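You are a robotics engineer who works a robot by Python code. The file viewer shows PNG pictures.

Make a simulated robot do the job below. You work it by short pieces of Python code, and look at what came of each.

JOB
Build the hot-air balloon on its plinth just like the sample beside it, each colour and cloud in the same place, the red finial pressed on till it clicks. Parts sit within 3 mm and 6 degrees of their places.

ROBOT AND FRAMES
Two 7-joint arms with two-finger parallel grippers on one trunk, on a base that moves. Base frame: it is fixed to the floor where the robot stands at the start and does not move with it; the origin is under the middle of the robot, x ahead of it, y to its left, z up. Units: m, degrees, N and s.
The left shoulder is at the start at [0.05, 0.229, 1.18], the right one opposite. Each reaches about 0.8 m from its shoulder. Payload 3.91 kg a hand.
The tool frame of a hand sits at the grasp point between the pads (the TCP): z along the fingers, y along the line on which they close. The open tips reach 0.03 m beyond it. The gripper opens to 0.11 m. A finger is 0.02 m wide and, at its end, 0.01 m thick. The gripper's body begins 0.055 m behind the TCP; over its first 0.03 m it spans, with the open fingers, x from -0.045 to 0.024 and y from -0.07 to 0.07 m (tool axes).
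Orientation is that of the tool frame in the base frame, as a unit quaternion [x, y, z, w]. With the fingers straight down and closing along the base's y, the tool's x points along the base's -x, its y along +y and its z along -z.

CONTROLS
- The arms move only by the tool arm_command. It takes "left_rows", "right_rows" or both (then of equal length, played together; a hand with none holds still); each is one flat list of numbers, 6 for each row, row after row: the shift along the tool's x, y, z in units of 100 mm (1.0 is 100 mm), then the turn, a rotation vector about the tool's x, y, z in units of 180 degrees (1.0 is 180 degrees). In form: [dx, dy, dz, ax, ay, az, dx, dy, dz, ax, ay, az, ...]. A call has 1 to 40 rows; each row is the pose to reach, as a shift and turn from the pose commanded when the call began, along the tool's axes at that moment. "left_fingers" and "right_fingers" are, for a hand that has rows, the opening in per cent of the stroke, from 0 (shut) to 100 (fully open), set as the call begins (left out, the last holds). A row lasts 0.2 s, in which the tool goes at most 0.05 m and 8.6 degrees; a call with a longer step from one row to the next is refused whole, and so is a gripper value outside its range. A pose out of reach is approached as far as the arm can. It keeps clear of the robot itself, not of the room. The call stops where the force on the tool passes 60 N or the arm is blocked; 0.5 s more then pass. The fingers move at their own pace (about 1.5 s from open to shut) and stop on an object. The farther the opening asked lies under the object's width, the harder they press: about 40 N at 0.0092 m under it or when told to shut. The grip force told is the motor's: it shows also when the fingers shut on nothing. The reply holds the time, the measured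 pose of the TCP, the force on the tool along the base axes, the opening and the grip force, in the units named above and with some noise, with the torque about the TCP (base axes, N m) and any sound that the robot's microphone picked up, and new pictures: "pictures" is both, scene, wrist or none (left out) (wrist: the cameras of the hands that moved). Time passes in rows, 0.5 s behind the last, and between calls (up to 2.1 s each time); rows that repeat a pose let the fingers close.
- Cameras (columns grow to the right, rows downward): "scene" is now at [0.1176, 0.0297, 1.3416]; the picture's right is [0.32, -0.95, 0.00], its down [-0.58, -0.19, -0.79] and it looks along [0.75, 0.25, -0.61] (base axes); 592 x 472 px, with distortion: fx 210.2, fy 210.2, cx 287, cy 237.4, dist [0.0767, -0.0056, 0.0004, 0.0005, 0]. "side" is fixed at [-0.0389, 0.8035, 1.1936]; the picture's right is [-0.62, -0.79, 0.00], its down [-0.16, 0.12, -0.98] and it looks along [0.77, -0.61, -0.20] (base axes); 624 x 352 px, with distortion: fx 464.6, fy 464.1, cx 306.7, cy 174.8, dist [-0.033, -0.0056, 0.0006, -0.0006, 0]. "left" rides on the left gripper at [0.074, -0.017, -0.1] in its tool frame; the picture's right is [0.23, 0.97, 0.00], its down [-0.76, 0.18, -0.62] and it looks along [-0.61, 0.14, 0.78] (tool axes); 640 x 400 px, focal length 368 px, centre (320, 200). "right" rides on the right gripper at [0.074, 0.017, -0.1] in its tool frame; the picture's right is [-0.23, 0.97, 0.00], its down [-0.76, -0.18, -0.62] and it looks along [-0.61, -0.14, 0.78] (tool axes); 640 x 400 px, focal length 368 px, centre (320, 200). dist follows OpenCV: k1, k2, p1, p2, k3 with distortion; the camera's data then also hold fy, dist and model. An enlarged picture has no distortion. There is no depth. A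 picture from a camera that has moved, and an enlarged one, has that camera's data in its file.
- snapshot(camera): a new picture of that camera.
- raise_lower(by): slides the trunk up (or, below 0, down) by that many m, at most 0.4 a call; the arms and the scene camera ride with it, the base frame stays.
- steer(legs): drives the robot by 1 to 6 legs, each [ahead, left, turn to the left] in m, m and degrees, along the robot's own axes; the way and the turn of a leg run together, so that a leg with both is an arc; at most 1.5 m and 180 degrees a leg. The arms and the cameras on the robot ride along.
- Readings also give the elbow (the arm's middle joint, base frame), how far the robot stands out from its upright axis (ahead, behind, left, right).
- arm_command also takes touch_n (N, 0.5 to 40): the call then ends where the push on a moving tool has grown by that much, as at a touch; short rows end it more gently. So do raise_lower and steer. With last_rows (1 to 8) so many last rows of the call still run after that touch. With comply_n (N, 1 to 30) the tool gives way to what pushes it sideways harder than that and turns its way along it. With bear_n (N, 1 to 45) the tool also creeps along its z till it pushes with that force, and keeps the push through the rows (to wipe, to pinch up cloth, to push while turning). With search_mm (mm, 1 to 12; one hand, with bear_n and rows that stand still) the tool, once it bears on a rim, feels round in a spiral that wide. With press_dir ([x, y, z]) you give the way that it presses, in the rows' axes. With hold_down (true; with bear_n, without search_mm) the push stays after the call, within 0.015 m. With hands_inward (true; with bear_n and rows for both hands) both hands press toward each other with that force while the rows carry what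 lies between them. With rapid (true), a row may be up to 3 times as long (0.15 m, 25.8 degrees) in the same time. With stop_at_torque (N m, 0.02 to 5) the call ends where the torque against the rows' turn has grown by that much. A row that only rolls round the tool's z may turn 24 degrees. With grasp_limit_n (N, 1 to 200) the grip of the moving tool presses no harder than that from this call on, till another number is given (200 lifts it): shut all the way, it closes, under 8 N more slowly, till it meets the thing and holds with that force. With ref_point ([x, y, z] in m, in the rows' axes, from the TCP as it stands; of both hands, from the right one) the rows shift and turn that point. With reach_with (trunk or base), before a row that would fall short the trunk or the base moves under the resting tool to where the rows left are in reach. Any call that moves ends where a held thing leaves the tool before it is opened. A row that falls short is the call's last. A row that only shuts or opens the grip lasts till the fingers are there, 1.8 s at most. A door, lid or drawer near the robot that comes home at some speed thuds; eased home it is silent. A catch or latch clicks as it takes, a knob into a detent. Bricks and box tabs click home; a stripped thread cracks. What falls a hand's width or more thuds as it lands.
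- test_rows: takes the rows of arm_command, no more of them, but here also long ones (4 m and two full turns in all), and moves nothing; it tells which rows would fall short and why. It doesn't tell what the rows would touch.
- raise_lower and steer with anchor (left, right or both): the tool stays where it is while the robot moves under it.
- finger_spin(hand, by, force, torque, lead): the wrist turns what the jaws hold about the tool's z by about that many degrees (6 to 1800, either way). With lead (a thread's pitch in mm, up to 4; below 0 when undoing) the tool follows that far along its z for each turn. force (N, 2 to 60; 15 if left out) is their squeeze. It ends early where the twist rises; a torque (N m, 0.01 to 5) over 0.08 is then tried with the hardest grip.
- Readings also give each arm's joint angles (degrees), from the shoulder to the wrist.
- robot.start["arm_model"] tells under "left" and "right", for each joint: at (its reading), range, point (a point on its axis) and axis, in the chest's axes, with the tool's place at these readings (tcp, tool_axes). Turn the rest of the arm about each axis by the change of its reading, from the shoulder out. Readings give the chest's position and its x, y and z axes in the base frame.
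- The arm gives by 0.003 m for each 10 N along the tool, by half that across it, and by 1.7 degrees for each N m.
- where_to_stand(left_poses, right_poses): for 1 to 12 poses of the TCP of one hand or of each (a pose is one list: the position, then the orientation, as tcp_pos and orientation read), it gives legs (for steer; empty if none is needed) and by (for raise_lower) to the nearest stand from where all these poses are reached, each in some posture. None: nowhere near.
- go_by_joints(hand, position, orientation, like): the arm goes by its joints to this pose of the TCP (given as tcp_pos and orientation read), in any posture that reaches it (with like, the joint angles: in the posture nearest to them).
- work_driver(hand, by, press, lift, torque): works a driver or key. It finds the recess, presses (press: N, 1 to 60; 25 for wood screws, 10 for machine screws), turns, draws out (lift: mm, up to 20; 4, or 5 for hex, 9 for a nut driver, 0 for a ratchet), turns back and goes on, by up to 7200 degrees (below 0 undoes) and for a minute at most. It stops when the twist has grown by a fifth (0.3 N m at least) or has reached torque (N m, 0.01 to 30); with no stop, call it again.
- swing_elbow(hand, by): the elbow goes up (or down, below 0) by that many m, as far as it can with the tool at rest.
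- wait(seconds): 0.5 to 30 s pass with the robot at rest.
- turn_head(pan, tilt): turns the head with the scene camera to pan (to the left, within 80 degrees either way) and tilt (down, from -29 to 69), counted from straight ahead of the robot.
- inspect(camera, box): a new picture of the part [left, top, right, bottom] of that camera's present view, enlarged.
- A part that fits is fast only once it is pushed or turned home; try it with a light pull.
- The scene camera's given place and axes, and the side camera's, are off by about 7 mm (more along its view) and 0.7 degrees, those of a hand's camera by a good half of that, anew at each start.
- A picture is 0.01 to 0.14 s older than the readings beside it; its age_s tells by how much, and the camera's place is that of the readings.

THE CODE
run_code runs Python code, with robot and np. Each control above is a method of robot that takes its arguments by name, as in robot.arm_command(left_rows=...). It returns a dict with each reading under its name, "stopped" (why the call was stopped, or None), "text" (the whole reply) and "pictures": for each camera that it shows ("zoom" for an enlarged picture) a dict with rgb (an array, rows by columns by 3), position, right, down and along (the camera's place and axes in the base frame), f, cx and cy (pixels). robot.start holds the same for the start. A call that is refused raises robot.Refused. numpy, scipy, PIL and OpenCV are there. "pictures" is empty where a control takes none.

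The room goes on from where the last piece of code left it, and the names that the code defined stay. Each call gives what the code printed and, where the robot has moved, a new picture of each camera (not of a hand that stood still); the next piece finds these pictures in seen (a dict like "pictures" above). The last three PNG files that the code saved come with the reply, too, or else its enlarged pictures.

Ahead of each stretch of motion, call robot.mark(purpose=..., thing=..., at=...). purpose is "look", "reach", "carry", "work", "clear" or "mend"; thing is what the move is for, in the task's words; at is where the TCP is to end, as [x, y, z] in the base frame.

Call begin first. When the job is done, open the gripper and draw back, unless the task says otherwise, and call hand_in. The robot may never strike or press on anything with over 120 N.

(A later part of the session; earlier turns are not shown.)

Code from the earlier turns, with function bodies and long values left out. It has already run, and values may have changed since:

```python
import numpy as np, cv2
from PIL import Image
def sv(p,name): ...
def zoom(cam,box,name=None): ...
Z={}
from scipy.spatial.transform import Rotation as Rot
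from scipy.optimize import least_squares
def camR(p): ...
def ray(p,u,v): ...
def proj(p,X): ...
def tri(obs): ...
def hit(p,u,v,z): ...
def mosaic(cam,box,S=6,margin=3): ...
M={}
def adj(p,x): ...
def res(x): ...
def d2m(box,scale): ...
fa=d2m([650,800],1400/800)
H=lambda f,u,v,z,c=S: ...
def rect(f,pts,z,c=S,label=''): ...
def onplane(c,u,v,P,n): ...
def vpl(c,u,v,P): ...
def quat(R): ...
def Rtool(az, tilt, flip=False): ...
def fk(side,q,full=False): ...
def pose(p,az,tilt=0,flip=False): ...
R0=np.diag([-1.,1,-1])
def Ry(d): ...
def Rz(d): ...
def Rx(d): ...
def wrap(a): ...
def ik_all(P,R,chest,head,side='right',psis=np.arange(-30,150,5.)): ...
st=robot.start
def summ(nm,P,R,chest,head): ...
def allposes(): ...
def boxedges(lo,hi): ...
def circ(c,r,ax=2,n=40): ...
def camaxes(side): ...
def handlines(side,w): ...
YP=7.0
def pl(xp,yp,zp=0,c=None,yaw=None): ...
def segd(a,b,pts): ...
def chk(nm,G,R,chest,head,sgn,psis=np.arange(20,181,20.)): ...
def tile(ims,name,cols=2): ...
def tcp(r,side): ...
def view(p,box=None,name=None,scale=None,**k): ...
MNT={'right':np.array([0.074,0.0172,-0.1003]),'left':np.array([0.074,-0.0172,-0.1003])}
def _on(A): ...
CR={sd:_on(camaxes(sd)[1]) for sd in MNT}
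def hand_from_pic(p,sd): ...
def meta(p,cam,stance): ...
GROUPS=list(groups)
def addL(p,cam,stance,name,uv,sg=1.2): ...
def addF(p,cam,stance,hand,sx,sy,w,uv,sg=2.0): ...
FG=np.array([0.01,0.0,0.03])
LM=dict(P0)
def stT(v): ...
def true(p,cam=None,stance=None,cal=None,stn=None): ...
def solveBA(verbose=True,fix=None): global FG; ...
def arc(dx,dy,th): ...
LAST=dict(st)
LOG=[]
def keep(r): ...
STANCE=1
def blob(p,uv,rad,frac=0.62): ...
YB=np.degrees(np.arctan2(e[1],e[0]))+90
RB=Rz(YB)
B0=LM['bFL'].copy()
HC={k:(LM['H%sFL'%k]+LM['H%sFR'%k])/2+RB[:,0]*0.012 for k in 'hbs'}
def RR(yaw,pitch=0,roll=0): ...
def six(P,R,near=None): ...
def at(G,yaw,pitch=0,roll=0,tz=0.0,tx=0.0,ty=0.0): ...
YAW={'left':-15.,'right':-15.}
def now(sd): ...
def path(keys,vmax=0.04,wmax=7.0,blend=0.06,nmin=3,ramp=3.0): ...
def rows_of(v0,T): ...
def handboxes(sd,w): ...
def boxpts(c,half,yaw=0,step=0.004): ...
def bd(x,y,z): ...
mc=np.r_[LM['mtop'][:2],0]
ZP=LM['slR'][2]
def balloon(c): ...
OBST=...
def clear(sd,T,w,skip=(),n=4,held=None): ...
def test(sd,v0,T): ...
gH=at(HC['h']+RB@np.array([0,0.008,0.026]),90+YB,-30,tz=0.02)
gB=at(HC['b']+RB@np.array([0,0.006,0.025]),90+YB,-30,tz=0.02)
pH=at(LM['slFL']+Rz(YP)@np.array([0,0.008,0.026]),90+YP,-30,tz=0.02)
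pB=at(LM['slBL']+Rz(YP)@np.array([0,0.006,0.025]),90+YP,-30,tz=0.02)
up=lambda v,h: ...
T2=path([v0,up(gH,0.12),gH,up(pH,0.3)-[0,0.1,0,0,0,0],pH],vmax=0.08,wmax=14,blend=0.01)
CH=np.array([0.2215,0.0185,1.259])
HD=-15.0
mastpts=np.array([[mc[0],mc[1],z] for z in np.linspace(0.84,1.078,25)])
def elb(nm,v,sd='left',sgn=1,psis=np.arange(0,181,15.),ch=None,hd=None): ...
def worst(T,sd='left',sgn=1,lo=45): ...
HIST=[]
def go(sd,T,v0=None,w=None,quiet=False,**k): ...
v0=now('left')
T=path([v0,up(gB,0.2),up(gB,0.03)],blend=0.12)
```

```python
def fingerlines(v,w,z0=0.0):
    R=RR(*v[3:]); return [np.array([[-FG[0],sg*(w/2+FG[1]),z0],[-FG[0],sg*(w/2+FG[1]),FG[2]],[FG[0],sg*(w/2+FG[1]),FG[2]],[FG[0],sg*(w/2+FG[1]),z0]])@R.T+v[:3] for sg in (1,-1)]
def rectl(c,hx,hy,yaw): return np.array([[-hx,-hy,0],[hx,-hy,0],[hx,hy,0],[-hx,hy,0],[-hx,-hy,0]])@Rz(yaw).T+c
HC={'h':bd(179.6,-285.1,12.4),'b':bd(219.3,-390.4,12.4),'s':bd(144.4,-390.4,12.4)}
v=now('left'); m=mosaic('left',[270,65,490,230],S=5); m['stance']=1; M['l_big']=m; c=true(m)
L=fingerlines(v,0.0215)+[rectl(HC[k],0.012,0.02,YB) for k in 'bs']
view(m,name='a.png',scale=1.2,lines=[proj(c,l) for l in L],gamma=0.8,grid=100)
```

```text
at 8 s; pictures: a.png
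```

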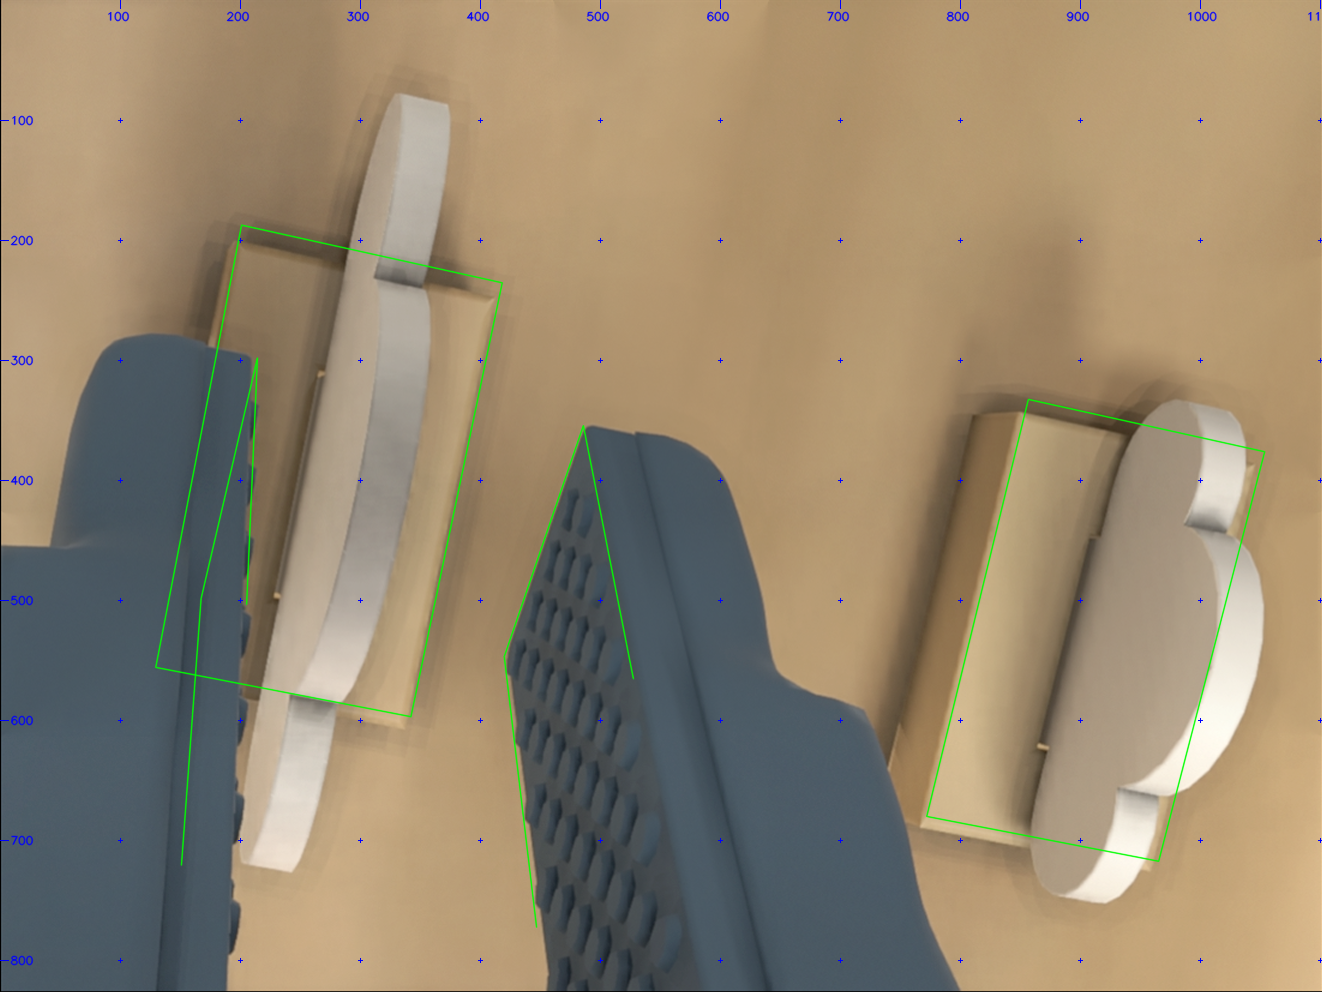

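```python
f=d2m([0,0],1.2)
for n,uv in dict(HbFR=(496,298),HbFL=(404,728),HsBL=(920,826),HsFR=(1255,464),HsFL=(1150,871)).items(): addL(m,'left',1,n,f(*uv),1.5)
hh=hand_from_pic(m,'left')+(1,)
addF(m,'left',1,hh,1,1,0.0215,f(585,426),2.5); addF(m,'left',1,hh,-1,1,0.0215,f(505,655),2.5); addF(m,'left',1,hh,1,-1,0.0215,f(252,357),2.5)
solveBA()
c=true(m); R=RR(*v[3:])
Q=np.array([hit(c,*f(*q),LM['HbFL'][2]) for q in [(496,298),(404,728),(236,241)]]); hcB=(Q[1]+Q[2])/2; print(hcB,HC['b'],np.degrees(np.arctan2(*(Q[0]-Q[1])[[1,0]]))+90)
N=np.array([hit(c,*f(*q),LM['HbFL'][2]+0.0235) for q in [(374,278),(423,287),(290,695),(334,704)]]); print('notches',((N-hcB)@RB*1e3).round(1),((N.mean(0)-hcB)@RB*1e3))
print('in tool',(hcB-v[:3])@R*1e3,(N.mean(0)-v[:3])@R*1e3)
```

```text
cost 86.6 of 232 worst [(('left', 'bFL'), np.float64(2.2)), (('scene', 'bFR'), np.float64(-1.3)), (('right', 'HbFL'), np.float64(1.2))] finger [ 9.7494  0.7654 30.3463]
side [ 3.48  2.1  -1.94] [ 0.16  0.27 -0.32] +- [1.47 1.02 1.62] [0.06 0.07 0.05]
scene [-0.56  4.31 -2.04] [ 0.19  0.26 -0.  ] +- [0.92 0.78 0.63] [0.08 0.09 0.05]
left [-5.12 -0.69 -5.26] [ 0.19 -0.4   0.23] +- [0.24 0.44 0.6 ] [0.08 0.07 0.06]
right [-2.13 -1.16  2.02] [-0.09  0.2  -0.15] +- [0.27 0.43 0.57] [0.08 0.08 0.06]
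stances {0: array([0.08, 0.36, 0.01]), 1: array([0., 0., 0.])} pose noise 0.00024 0.051
[ 0.7885 -0.1552  0.8353] [ 0.7885 -0.1563  0.8358] 5.097126184430721
notches [[  2.  -16.8  23.5]
 [ -2.  -17.   23.5]
 [  1.9  17.   23.5]
 [ -1.7  17.   23.5]] [ 0.0463  0.0434 23.5   ]
in tool [-22.2074   0.7411  71.3745] [-10.4989   0.645   50.9991]
at 8 s; pictures: none, as the robot has not moved
```

```python
gB=at(hcB+RB@np.array([0,0.006,0.025]),90+YB,-30,tz=0.02)
v0=now('left'); r=go('left',path([v0,gB],vmax=0.02,ramp=2),v0)
v=now('left'); print('cloud in tool',(hcB-v[:3])@RR(*v[3:])*1e3)
def grip(sd,w=0.0,n=1,**k):
    r=keep(robot.arm_command(**{sd+'_rows':[0.0]*6*n,sd+'_fingers':float(np.clip(w/0.11*100,0,100))},**k))
    print('grip t %.1f'%r['clock'],r['stopped'],'w',r[sd+'_grip_width'],r[sd+'_finger_force'],'F',r[sd+'_ft_force'],'M',r[sd+'_moment'],'at',now(sd).round(4))
    ex=[l for l in r['text'].split('\n') if not any(l.startswith(x) for x in ('clock','left','right','trunk','robot x','stands','chest','head'))]
    if ex: print('  >>',ex)
    return r
if abs(((hcB-v[:3])@RR(*v[3:]))[1])<0.0012: r=grip('left',0.0,grasp_limit_n=25)
m=mosaic('left',[270,70,400,230],S=5); m['stance']=1; M['l_big2']=m; c=true(m); v=now('left')
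view(m,name='a.png',scale=1.2,lines=[proj(c,l) for l in fingerlines(v,LAST['left_grip_width'])+[rectl(hcB,0.012,0.02,YB)]],gamma=0.8,grid=100)
```

```text
t 9.6 rows 4 stop None | at [  0.7867  -0.1396   0.8788  95.0087 -30.1095  -0.1749] err [-0.3 -0.3  1.2] [-0.3  -0.11 -0.17] rd [-0.3 -1.1  0.6] | F [-0.1, 0.6, 0.2] M [0.01, -0.03, 0.03] w 0.0215 0.1 | q [ 67  10 -90  51 -88  47 -36] el [0.611 0.187 1.135] chest z 1.2586
  >> ["left joints allow a turn about the tool's z of: [130.0, -210.0]"]
cloud in tool [-8.1975 -0.3147 45.512 ]
grip t 10.9 None w 0.003 24.4 F [-0.6, 1.0, 0.9] M [0.0, -0.02, 0.01] at [  0.7866  -0.1395   0.8787  95.0092 -30.1039  -0.1779]
at 11 s; pictures: scene, left, side, a.png
```

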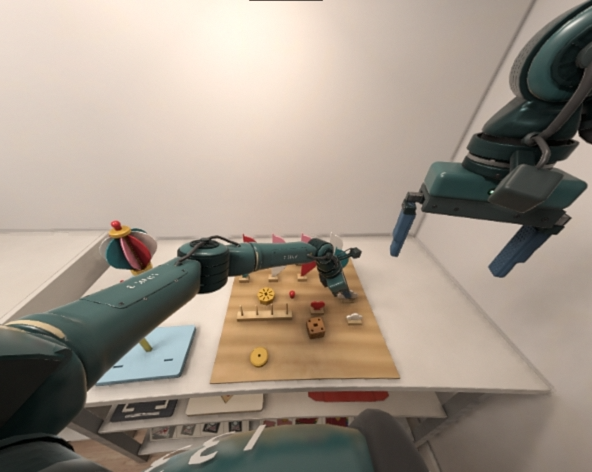

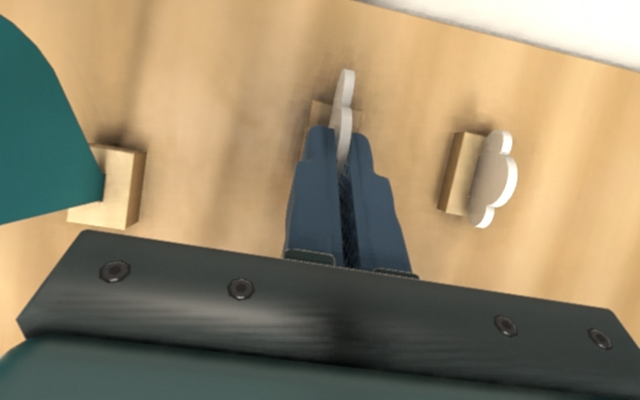

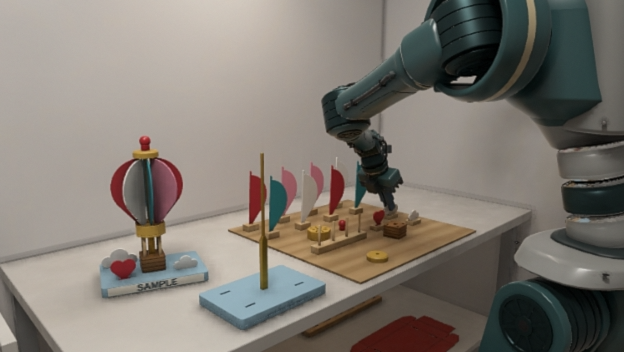

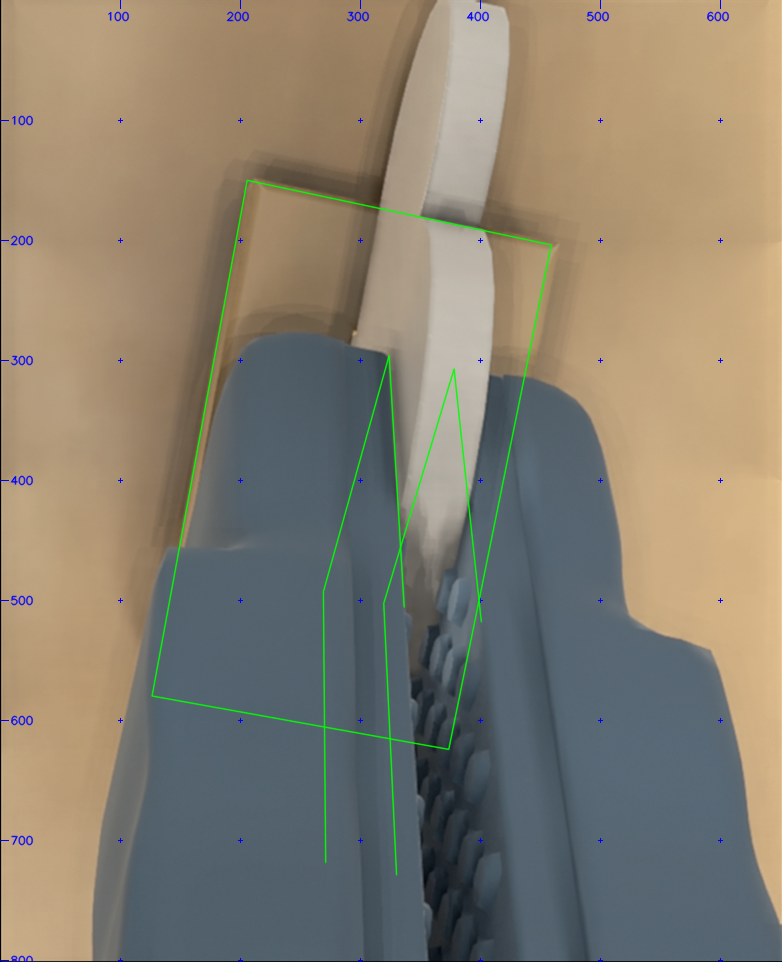

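```python
v0=now('left'); inB=(hcB-v0[:3])@RR(*v0[3:]); inB[1]=0; print(inB)
e=LM['slBL']-LM['slR']; 
pB=at(LM['slBL'],90+YP,v0[4],tx=inB[0],tz=inB[2])
k1=up(v0,0.04); k2=up(v0,0.31)+[-0.03,0.08,0,0,0,0]; k3=up(pB,0.31); k4=up(pB,0.02)
T=path([v0,up(v0,0.16),k2,k3,k4],blend=[0.06,0.12,0.08],ramp=4); print(len(T),T[:5,2]-v0[2],worst(T,lo=70),clear('left',T[4:],0.004,skip=['big'],held=([-0.04,-0.002,0.0],[0.025,0.002,0.065])),test('left',v0,T))
```

```text
[-0.0081  0.      0.0454]
32 [0.002  0.0145 0.0418 0.0796 0.1194] [202, 199, 194, 192, 194, 194, 191, 187, 183, 175, 164, 156, 154, 161, 175, 190, 204, 218, 232, 245, 259, 273, 278, 265, 242, 218, 197, 180, 169, 165, 165, 165] ['plinth-held 1', 'mast-held 31', 'sample-rail 65', 'gF3-rail 73'] every row is in reach
at 11 s; pictures: scene, side
```

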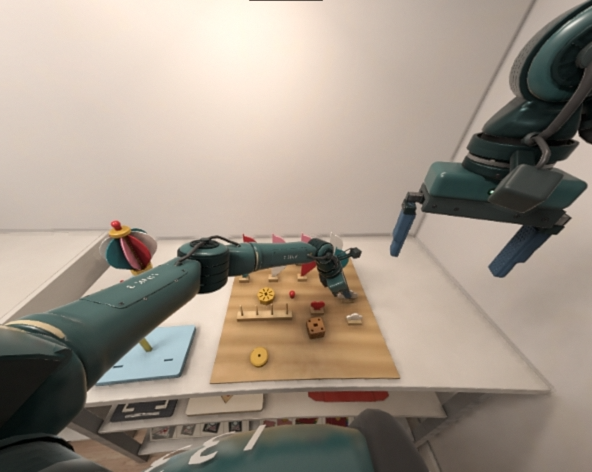

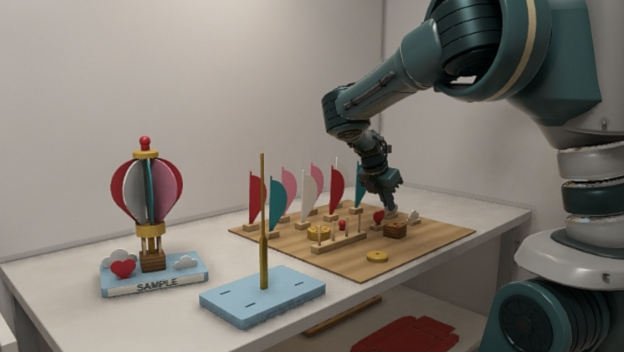

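```python
def path(keys,vmax=0.042,wmax=7.5,blend=0.06,s0=0.0,s1=0.0,vs=0.006,acc=0.011,nmin=3,ramp=None):
    K=np.array(keys,float); Wt=np.array([1,1,1]+[vmax/wmax]*3)
    ln=lambda d:max(np.linalg.norm(d[:3]),np.linalg.norm((d*Wt)[3:]),1e-9)
    pts=[K[0]]; bl=np.broadcast_to(blend,max(len(K)-2,0)) if len(K)>2 else []
    for i in range(1,len(K)-1):
        la,lb=ln(K[i]-K[i-1]),ln(K[i+1]-K[i])
        a=K[i]+(K[i-1]-K[i])*min(0.5 if i>1 else 0.8,bl[i-1]/la); b=K[i]+(K[i+1]-K[i])*min(0.5 if i<len(K)-2 else 0.8,bl[i-1]/lb)
        pts+=[(1-t)**2*a+2*t*(1-t)*K[i]+t*t*b for t in np.linspace(0,1,21)]
    pts=np.array(pts+[K[-1]]); sl=np.r_[0,np.cumsum([ln(d) for d in np.diff(pts,axis=0)])]; L=sl[-1]
    sg=np.linspace(0,L,2001); sm=(sg[1:]+sg[:-1])/2
    v=np.minimum.reduce([np.full_like(sm,vmax),np.sqrt(2*acc*sm),np.sqrt(2*acc*0.7*(L-sm))])
    if s0: v=np.minimum(v,np.sqrt(vs**2+2*acc*np.maximum(0,sm-s0)))
    if s1: v=np.minimum(v,np.sqrt(vs**2+2*acc*0.7*np.maximum(0,L-sm-s1)))
    tt=np.r_[0,np.cumsum(np.diff(sg)/v)]; n=max(nmin,int(np.ceil(tt[-1])))
    u=np.interp(np.linspace(0,tt[-1],n+1)[1:],tt,sg)
    return np.array([[np.interp(x,sl,pts[:,j]) for j in range(6)] for x in u])
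T=path([v0,up(v0,0.16),k2,k3,k4],blend=[0.06,0.12,0.08],s0=0.012,s1=0.004); print(len(T),T[:6,2]-v0[2])
robot.mark(purpose='carry',thing='big cloud',at=[float(x) for x in pB[:3]])
r=go('left',T,v0)
```

```text
33 [0.0049 0.0108 0.0202 0.0402 0.071  0.1112]
t 18.0 rows 33 stop None | at [  0.6218   0.4656   0.9002  96.8496 -30.093    0.0205] err [ 0.8 -0.7 -1.4] [-0.15  0.01  0.02] rd [-0.  -2.  -1.1] | F [-1.1, 0.7, -0.3] M [0.0, -0.01, -0.03] w 0.003 25.2 | q [  87  100 -125   85  -48   55 -107] el [0.373 0.534 1.25 ] chest z 1.2575
  >> ["left joints allow a turn about the tool's z of: [70.0, -280.0]"]
at 18 s; pictures: scene, left, side
```

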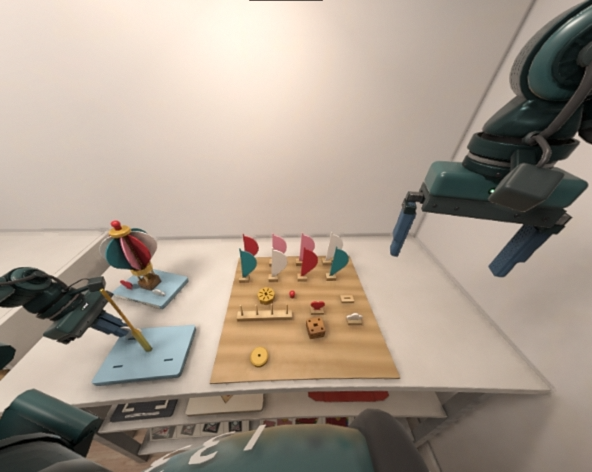

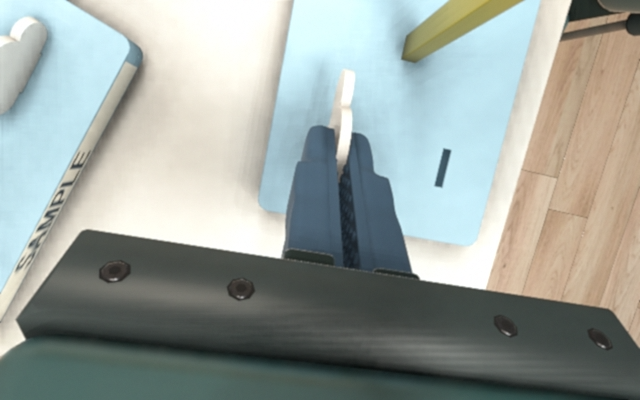

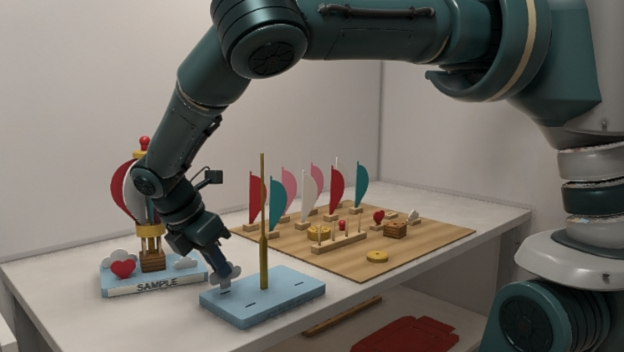

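```python
def zat(cam,X,S=6):
    # one enlarged picture centred on a world point
    base=robot.snapshot(camera=cam)['pictures'][cam]; Hh,Ww=base['rgb'].shape[:2]
    u,v=proj(true(base,cam,STANCE),X)[0]; tw,th=Ww/S,Hh/S
    l=float(np.clip(u-tw/2,0,Ww-tw)); t=float(np.clip(v-th/2,0,Hh-th))
    p=zoom(cam,[l,t,l+tw,t+th]); p['cam']=cam; p['stance']=STANCE; return p
def crop(p,X,half,scale,lines=None,pts=None,gamma=0.8,aspect=1.0):
    c=true(p); u,v=proj(c,X)[0]; box=[int(u-half*aspect),int(v-half),int(u+half*aspect),int(v+half)]
    im=view(p,box,scale=scale,lines=[proj(c,l) for l in lines] if lines else None,pts=proj(c,pts) if pts is not None else None,gamma=gamma,grid=0)
    return im,d2m(box,scale)
X=LM['slBL']+[0,0,0.008]
ps=zat('side',X); pc=zat('scene',X); ph=mosaic('left',[290,20,470,200],S=5); ph['stance']=1
i1,f1=crop(ps,X,70,4.5); i2,f2=crop(pc,X,70,4.5)
tile([i1,i2],'a.png'); view(ph,name='b.png',scale=1,gamma=1.0,grid=100,lines=[proj(true(ph),rectl(LM[n],0.0022,0.0104,YP)) for n in ['slBL','slFL']]+[proj(true(ph),rectl(mc,0.004,0.006,YP))])
```

```text
at 18 s; pictures: a.png, b.png
```

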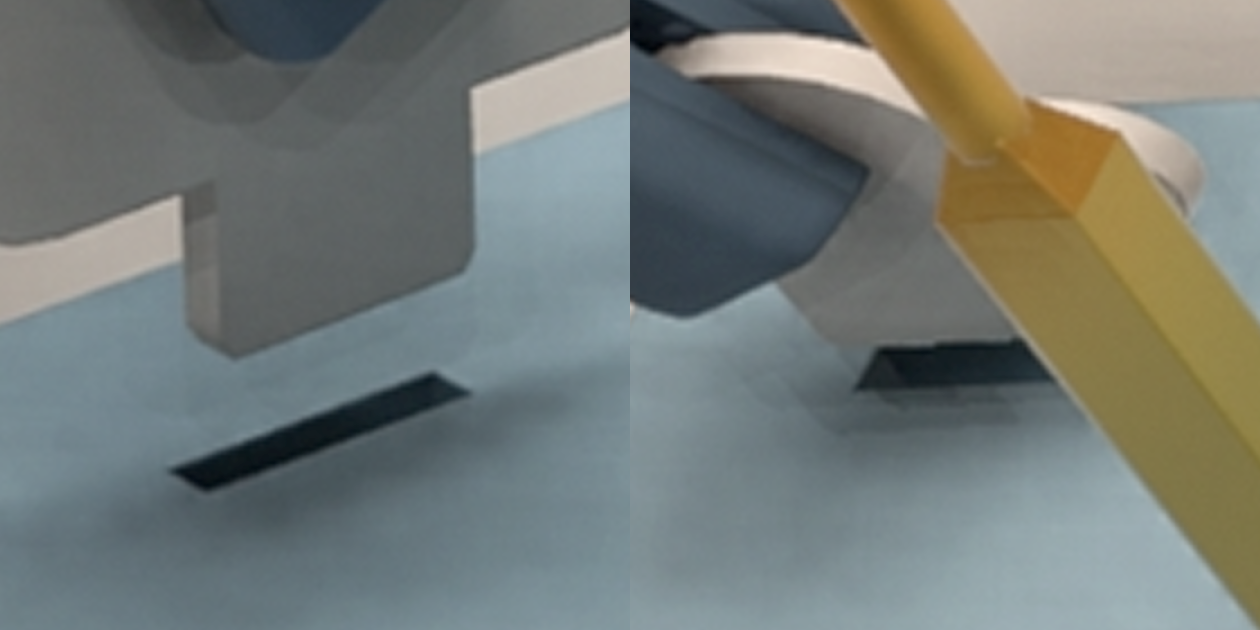

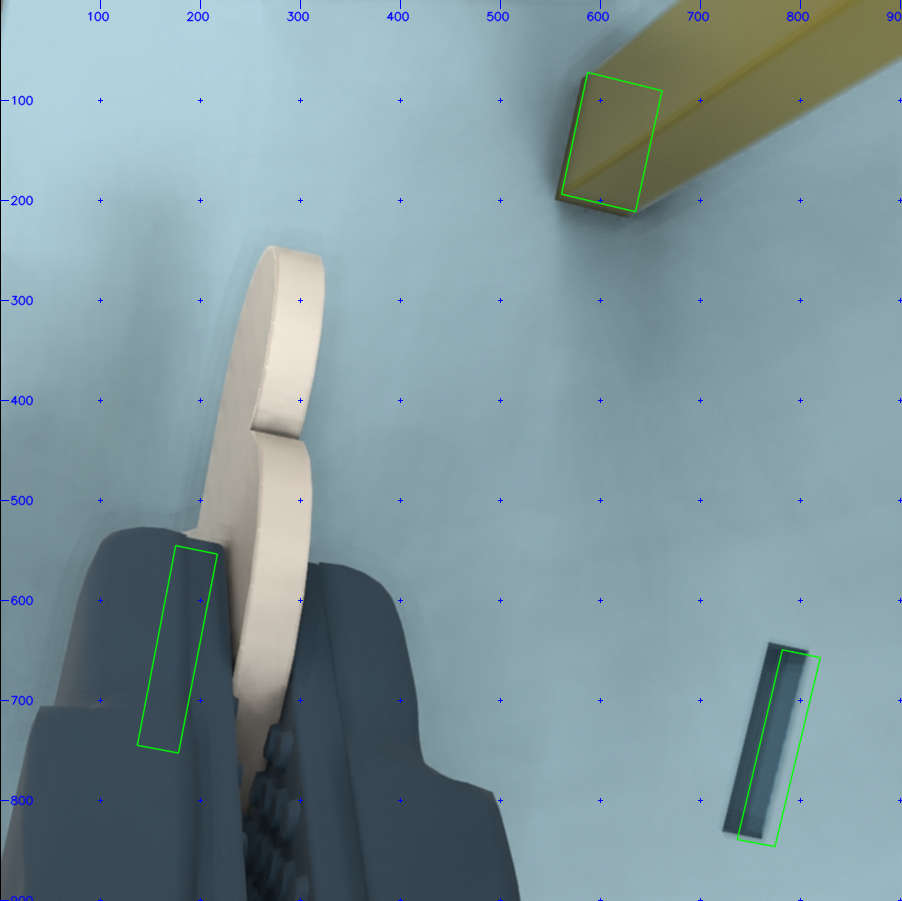

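```python
addL(ph,'left',1,'slFL',np.mean([(768,642),(809,651),(762,839),(722,830)],0),1.0)
for n,uv in dict(mBL=(555,200),mFL=(630,218),mBR=(581,77)).items(): addL(ph,'left',1,n,uv,2.0)
for n,uv in dict(mBL=(677,329),mFL=(708,344),mFR=(763,322)).items(): addL(M['side0'],'side',0,n,fa(*uv),0.8)
for n,uv in dict(mBL=(677,329),mFL=(708,344),mFR=(763,322),mBR=(732,308)).items(): LM[n]=hit(true(M['side0']),*fa(*uv),ZP)
addL(M['scene1'],'scene',1,'mFL',np.array((287,646))/0.8,1.5); addL(M['scene1'],'scene',1,'mFR',np.array((309,645))/0.8,1.5)
GROUPS[4]=['slR','slBL','slFL','mBL','mFL','mFR','mBR']
addL(ps,'side',1,'slBL',f1(*np.mean([(166,471),(435,371),(474,393),(207,493)],0)),0.6)
solveBA()
ZP=np.mean([LM[n][2] for n in ['slR','slBL','slFL']]); mc=(LM['mBL']+LM['mFL']+LM['mFR']+LM['mBR'])/4; mc[2]=ZP
print('mast',mc,LM['mtop'],[((LM[n]-mc)@Rz(YP)*1e3).round(2) for n in ['slFL','slBL','slR','mBL','mFL','mFR','mBR']])
c=true(ph); Q=np.array([hit(c,*q,ZP) for q in [(768,642),(809,651),(762,839),(722,830)]]); e1=(Q[3]-Q[0]+Q[2]-Q[1])/2; e2=(Q[1]-Q[0]+Q[2]-Q[3])/2
print('slot',np.linalg.norm(e1),np.linalg.norm(e2),np.degrees(np.arctan2(e1[1],e1[0]))-90,np.degrees(np.arctan2(*(LM['slFL']-LM['slR'])[[1,0]])))
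def align(views,origin,yaw,free=(0,1,2),prior=None,pr=True):
    # views: (pic, [(ref point mm, uv)], [(part point mm, uv)], sigma px); points in the target's axes; returns the part's offset from its seat
    Rw=Rz(yaw); C=[true(v[0]) for v in views]; free=list(free)
    def res(x):
        d=np.zeros(6); d[free]=x[:len(free)]; Rp=Rot.from_rotvec(np.radians(d[3:])).as_matrix(); r=[]
        for i,(c,(p,ref,part,sg)) in enumerate(zip(C,views)):
            off=x[len(free)+2*i:len(free)+2*i+2]
            for X,uv in ref: r+=list((proj(c,origin+Rw@np.array(X)*1e-3)[0]+off-uv)/sg)
            for X,uv in part: r+=list((proj(c,origin+Rw@(Rp@np.array(X)+d[:3])*1e-3)[0]+off-uv)/sg)
            r+=list(off/30.)
        for k,(m_,s_) in (prior or {}).items(): r.append((d[k]-m_)/s_)
        return np.array(r)
    so=least_squares(res,np.zeros(len(free)+2*len(views))); d=np.zeros(6); d[free]=so.x[:len(free)]
    sd_=np.sqrt(np.diag(np.linalg.inv(so.jac.T@so.jac)))[:len(free)]
    if pr: print('offset',d.round(2),'+-',sd_.round(2),'rms %.2f'%np.sqrt(np.mean(so.fun**2)),'view offs',so.x[len(free):].round(1))
    return d
SW,SL=2.25,10.5
slotref=lambda f,q:[(X,f(*uv)) for X,uv in zip([(SW,SL,0),(SW,-SL,0),(-SW,-SL,0),(-SW,SL,0)],q) if uv is not None]
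# tab model: z=0 at the tab's bottom
vs_=(ps,slotref(f1,[(166,471),(435,371),(474,393),(207,493)]),[((-2,10,1.5),f1(219,336)),((-2,-10,1.5),f1(475,246)),((-2,8.7,0),f1(236,358)),((-2,-8.7,0),f1(463,271)),((2,10,1.5),f1(187,321)),((-2,10,12),f1(214,180)),((-2,-10,12),f1(471,88))],0.6)
vc_=(pc,slotref(f2,[(248,348),None,None,(223,390)]),[((-2,8.7,0),f2(205,345))],0.8)
rel=lambda n:(LM[n]-LM['slBL'])@Rz(YP)*1e3
vh_=(ph,[(rel('slFL'),np.mean([(768,642),(809,651),(762,839),(722,830)],0)),(rel('mBL'),(555,200)),(rel('mFL'),(630,218))],[((2,-17,35),(251,429)),((-2,-17,35),(300,439))],1.5)
for V in ([vs_,vc_],[vs_,vh_],[vs_,vc_,vh_]): d=align(V,LM['slBL'],YP)
v=now('left'); print('by the arm',((v[:3]+RR(*v[3:])@inB-LM['slBL'])@Rz(YP)*1e3))
```

```text
cost 92.7 of 244 worst [(('left', 'bFL'), np.float64(2.3)), (('scene', 'bFR'), np.float64(-1.3)), (('right', 'HbFL'), np.float64(1.2))] finger [ 9.7515  0.7613 30.4794]
side [ 2.23  2.42 -1.8 ] [ 0.17  0.33 -0.31] +- [1.06 0.98 1.12] [0.05 0.06 0.05]
scene [-1.37  4.54 -1.62] [0.21 0.36 0.  ] +- [0.83 0.77 0.58] [0.08 0.08 0.05]
left [-5.03 -0.85 -5.18] [ 0.16 -0.43  0.27] +- [0.23 0.42 0.59] [0.08 0.07 0.06]
right [-2.03 -1.29  2.14] [-0.1   0.16 -0.12] +- [0.26 0.43 0.56] [0.08 0.08 0.06]
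stances {0: array([ 0.19,  0.85, -0.02]), 1: array([0., 0., 0.])} pose noise 0.00029 0.043
mast [0.5966 0.3891 0.8379] [0.5969 0.3893 1.0778] [array([-31.46,  55.49,  -0.01]), array([34.67, 57.86, -0.  ]), array([-28.77, -57.5 ,   0.01]), array([4.  , 6.  , 0.04]), array([-4.07,  6.07,  0.09]), array([-3.98, -5.98,  0.06]), array([ 4.05, -6.1 ,  0.03])]
slot 0.020684102270581775 0.0047308753767482704 6.4260127066831245 98.36408362567727
offset [-0.8  -0.48  9.05  0.    0.    0.  ] +- [0.28 0.2  0.18] rms 0.66 view offs [ 0.3 -0.1 -0.9  1.2]
offset [-0.24 -0.82  8.74  0.    0.    0.  ] +- [0.1  0.09 0.12] rms 0.63 view offs [ 0.3 -0.2 -2.7 -0.9]
offset [-0.28 -0.78  8.78  0.    0.    0.  ] +- [0.09 0.08 0.12] rms 0.65 view offs [ 0.4 -0.1 -1.4  1.5 -2.9 -1.1]
by the arm [-0.2974 -0.7312 18.9313]
at 18 s; pictures: none, as the robot has not moved
```

```python
YP=6.8
def nudge(sd,d,yaw=None,dang=(0,0,0),n=None,about=None,**k):
    v0=now(sd); v1=v0.copy(); v1[:3]+=Rz(YP if yaw is None else yaw)@np.array(d,float)*1e-3; v1[3:]+=dang
    if about is not None:
        loc=(np.array(about)-v0[:3])@RR(*v0[3:]); v1[:3]+=RR(*v0[3:])@loc-RR(*v1[3:])@loc
    return go(sd,path([v0,v1],vmax=0.008,wmax=1.5,acc=0.005,nmin=n or 2),v0,**k)
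va=now('left'); r=nudge('left',[0.28,0.78,-7.3]); vb=now('left'); print('moved',(vb[:3]-va[:3])@Rz(YP)*1e3)
ps=zat('side',LM['slBL']); ph2=mosaic('left',[290,0,480,215],S=5); ph2['stance']=1
i1,f1=crop(ps,LM['slBL']+[0,0,0.004],60,6); Image.fromarray(i1).save('a.png')
view(ph2,name='b.png',scale=0.9,grid=100,lines=[proj(true(ph2),rectl(LM[n],0.00235,0.01035,YP)) for n in ['slFL']]+[proj(true(ph2),rectl(mc,0.004,0.006,YP))])
print('by the arm',((vb[:3]+RR(*vb[3:])@inB-LM['slBL'])@Rz(YP)*1e3))
```

```text
t 19.0 rows 3 stop None | at [  0.622    0.4655   0.8929  96.9886 -30.145    0.2089] err [-0.  -0.9 -0.1] [ 0.14 -0.05  0.19] rd [ 0.1 -0.7  1.9] | F [0.4, -0.4, -0.2] M [0.0, 0.03, -0.02] w 0.003 24.3 | q [  86   98 -127   84  -46   54 -109] el [0.383 0.534 1.251] chest z 1.263
  >> ["left joints allow a turn about the tool's z of: [60.0, -280.0]"]
moved [ 0.1456 -0.0865 -7.3629]
by the arm [-0.2603 -0.8584 11.5829]
at 19 s; pictures: scene, left, side, a.png, b.png
```

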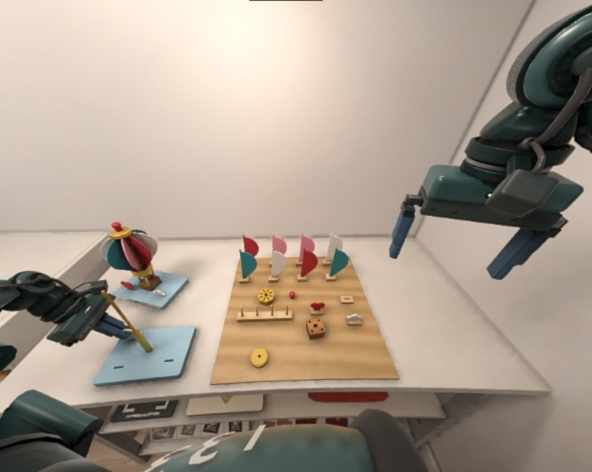

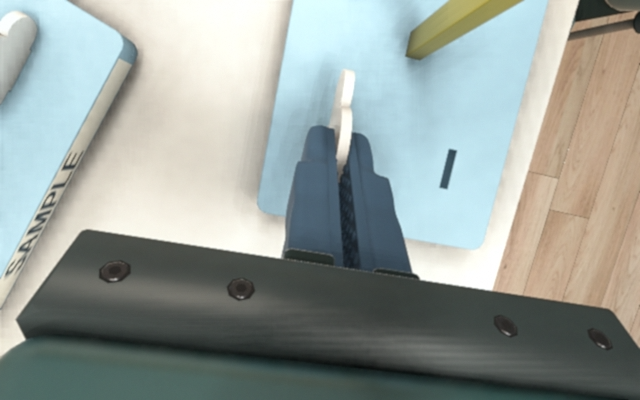

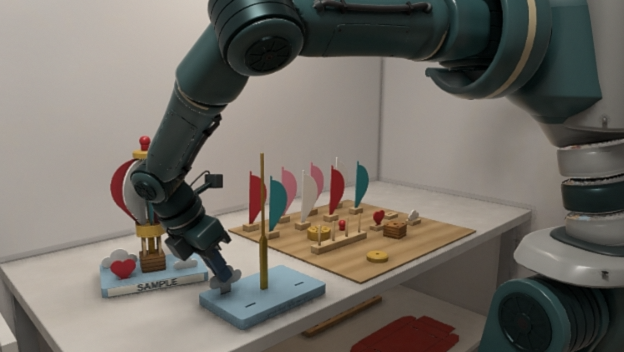

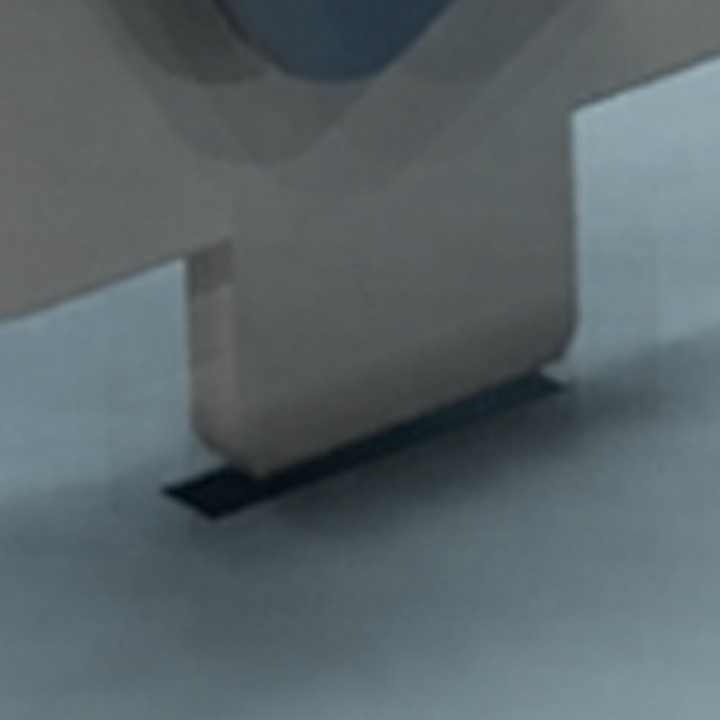

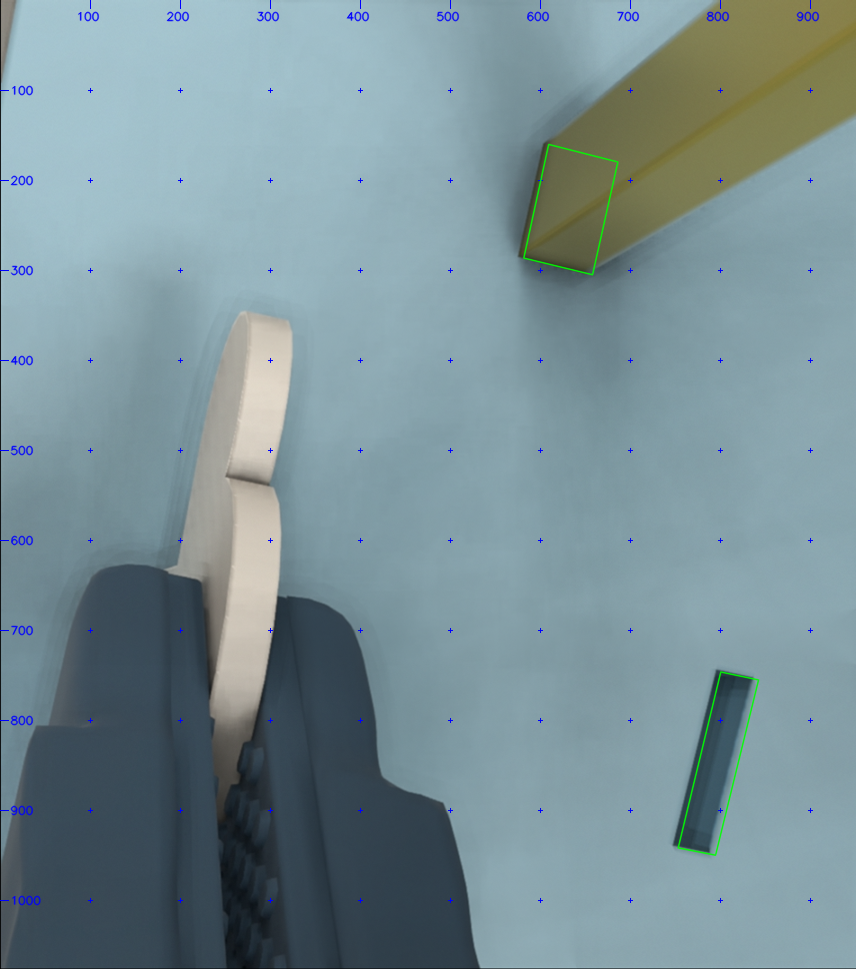

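```python
va=now('left'); r=nudge('left',[0.26,0.86,-0.7],dang=(-0.1,0,-0.1),about=LM['slBL']); vb=now('left'); print('moved',(vb[:3]-va[:3])@Rz(YP)*1e3)
print('by the arm',((vb[:3]+RR(*vb[3:])@inB-LM['slBL'])@Rz(YP)*1e3))
ps=zat('side',LM['slBL']); i1,f1=crop(ps,LM['slBL']+[0,0,0.004],60,5); Image.fromarray(i1).save('a.png')
print(r['text'])
```

```text
t 19.6 rows 2 stop None | at [  0.6203   0.4667   0.8948  96.9438 -30.1122   0.1919] err [-1.8  0.3  2.6] [0.06 0.03 0.08] rd [-0.4 -0.2  2.1] | F [-0.2, 0.2, 0.1] M [0.01, 0.0, -0.01] w 0.003 24.7 | q [  86   98 -127   84  -45   54 -110] el [0.383 0.534 1.251] chest z 1.2629
  >> ["left joints allow a turn about the tool's z of: [60.0, -280.0]"]
moved [-1.5176  1.3755  1.9033]
by the arm [-1.7767  0.5421 13.4772]
clock: 19.6
left_tcp_pos: [0.6217, 0.4662, 0.8943]
left_orientation: [0.723, -0.64, 0.194, 0.173]
left_ft_force: [-0.2, 0.2, 0.1]
left_moment: [0.01, 0.0, -0.01]
left_grip_width: 0.003
left_finger_force: 24.7
left_joint angles: [86.4, 98.2, -127.2, 83.6, -45.4, 53.7, -109.5]
left_elbow: [0.3833, 0.5337, 1.2514]
right_tcp_pos: [0.5809, -0.1911, 1.231]
right_orientation: [0.131, 0.991, -0.001, 0.0]
right_ft_force: [0.4, -0.1, -1.3]
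right_moment: [0.01, -0.02, -0.01]
right_grip_width: 0.1099
right_finger_force: 0.0
right_joint angles: [93.5, 30.0, -64.4, 104.8, -79.2, 115.5, -102.1]
right_elbow: [0.4385, -0.4218, 1.2872]
left joints allow a turn about the tool's z of: [60.0, -280.0]
trunk travel left (down, up): [-0.479, 0.024]
robot x, y, heading: [0.2244, 0.0217, -15.0]
stands out: [0.447, 0.295, 0.683, 0.436]
chest position: [0.2206, 0.0182, 1.2629]
chest axes: [[0.9661, -0.2583, 0.0], [0.2583, 0.9661, 0.0], [0.0, 0.0, 1.0]]
head pan, tilt: [18.6, 37.4]
at 20 s; pictures: scene, side, a.png
```

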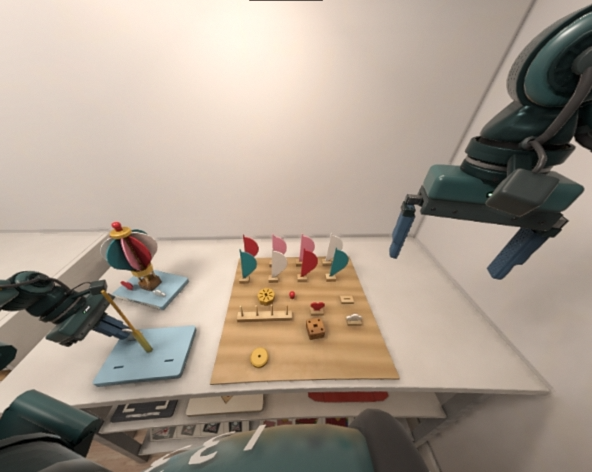

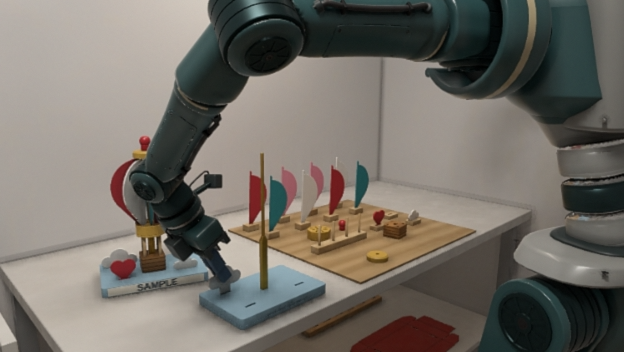

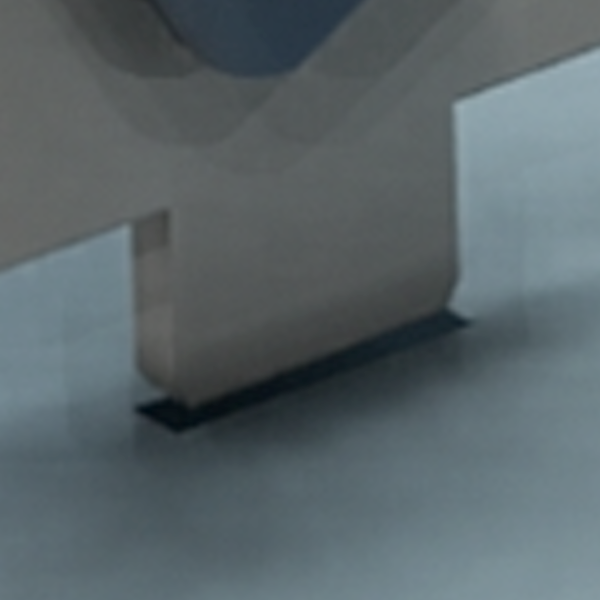

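```python
ph3=mosaic('left',[290,0,480,215],S=5); ph3['stance']=1
def shift(pa,pb,uv,h=40,rng=40):
    ga=cv2.cvtColor(np.asarray(pa['rgb']).astype(np.uint8),cv2.COLOR_RGB2GRAY).astype(np.float32); gb=cv2.cvtColor(np.asarray(pb['rgb']).astype(np.uint8),cv2.COLOR_RGB2GRAY).astype(np.float32)
    u,v=int(uv[0]),int(uv[1]); hx,hy=(h,h) if np.isscalar(h) else h
    t=ga[v-hy:v+hy,u-hx:u+hx]; l0,t0=max(0,u-hx-rng),max(0,v-hy-rng); w=gb[t0:v+hy+rng,l0:u+hx+rng]
    m=cv2.matchTemplate(w,t,cv2.TM_CCOEFF_NORMED); j,i=np.unravel_index(m.argmax(),m.shape)
    sub=lambda a,b,c:0.5*(a-c)/(a-2*b+c)
    dx=sub(*m[j,i-1:i+2]) if 0<i<m.shape[1]-1 else 0; dy=sub(*m[j-1:j+2,i]) if 0<j<m.shape[0]-1 else 0
    return np.array([l0+i+dx-(u-hx),t0+j+dy-(v-hy)]),m.max()
for nm,uv,h in [('slot',(790,845),(60,110)),('mast',(610,240),70),('cloud',(275,530),40)]:
    print(nm,shift(ph2,ph3,uv,h))
for X in [LM['slFL'],mc]: print('told',proj(true(ph3),X)-proj(true(ph2),X),'asked',proj(true(ph2),X-Rz(YP)@np.array([0.26,0.86,-0.7])*1e-3)-proj(true(ph2),X))
for sd in ['left','right','scene']:
    p=robot.snapshot(camera=sd)['pictures'][sd]; print(sd,p['position'],p['along'],p['age_s'])
print('right now',now('right'))
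for h_ in HIST: print(h_[1][:3],(h_[2]-h_[1])[:3]*1e3,(h_[3]-h_[1][:3])*1e3)
for l in LOG[1:]:
    P,R=fk('left',l['left_joint angles']); Rc=np.array(l['chest axes']).T; P2,R2=fk('right',l['right_joint angles'])
    print(np.array(l['chest position'])+Rc@P,l['left_tcp_pos'],l['chest position'],'R',np.array(l['chest position'])+Rc@P2,l['right_tcp_pos'])
```

```text
slot (array([  5.0533, -14.634 ]), np.float32(0.99824744))
mast (array([  5.1171, -16.9847]), np.float32(0.996355))
cloud (array([-0.0081, -0.0045]), np.float32(0.99886435))
told [[-18.197  -17.5457]] asked [[ 7.3763 -7.1789]]
told [[-18.352  -13.7084]] asked [[  7.1564 -10.2671]]
left [0.6394 0.4552 1.0186] [-0.1602  0.1145 -0.9805] 0.115
right [ 0.5142 -0.1561  1.3303] [ 0.5495 -0.293  -0.7824] 0.086
scene [0.3426 0.0171 1.4235] [ 0.7929  0.0508 -0.6072] 0.09
right now [  0.5812  -0.1916   1.2299 -14.8594  -0.0476   0.0183]
[ 0.787  -0.1404  0.9081] [0.4956 1.6315 0.092 ] [-0.8734  2.0067  0.6875]
[ 0.787  -0.1393  0.8776] [-0.3459 -0.2918  1.1618] [-0.323  -1.1376  0.5955]
[0.621  0.4663 0.9016] [ 0.8092 -0.7404 -1.3792] [-0.0395 -2.0246 -1.0997]
[0.622  0.4664 0.8929] [-0.0308 -0.8763 -0.0629] [ 0.0656 -0.6919  1.8795]
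[0.6221 0.4664 0.8922] [-1.7566  0.3098  2.6035] [-0.3905 -0.192   2.1426]
[0.5662 0.0894 1.219 ] [0.5659, 0.0906, 1.2208] [0.2208, 0.0181, 1.2591] R [ 0.5811 -0.1913  1.2295] [0.5809, -0.1911, 1.2307]
[ 0.7868 -0.1391  0.9084] [0.7861, -0.1384, 0.9088] [0.2209, 0.0183, 1.2586] R [ 0.581  -0.191   1.2298] [0.5809, -0.191, 1.231]
[ 0.7861 -0.1404  0.8789] [0.7867, -0.1404, 0.8782] [0.2209, 0.0184, 1.2586] R [ 0.581  -0.1909  1.2299] [0.5809, -0.191, 1.231]
[ 0.7861 -0.1405  0.8788] [0.7866, -0.1403, 0.8781] [0.2209, 0.0183, 1.2586] R [ 0.581  -0.191   1.2298] [0.5809, -0.191, 1.2309]
[0.6209 0.4662 0.9002] [0.621, 0.4643, 0.9005] [0.221, 0.0194, 1.2575] R [ 0.5812 -0.1898  1.2297] [0.5809, -0.191, 1.231]
[0.6202 0.4646 0.8951] [0.6221, 0.4657, 0.8948] [0.2206, 0.0181, 1.263] R [ 0.5809 -0.1912  1.2304] [0.5811, -0.1911, 1.2305]
[0.6203 0.4661 0.8957] [0.6217, 0.4662, 0.8943] [0.2206, 0.0182, 1.2629] R [ 0.5805 -0.1912  1.2308] [0.5809, -0.1911, 1.231]
at 20 s; pictures: 241_zoom.png, 242_zoom.png, 243_zoom.png
```

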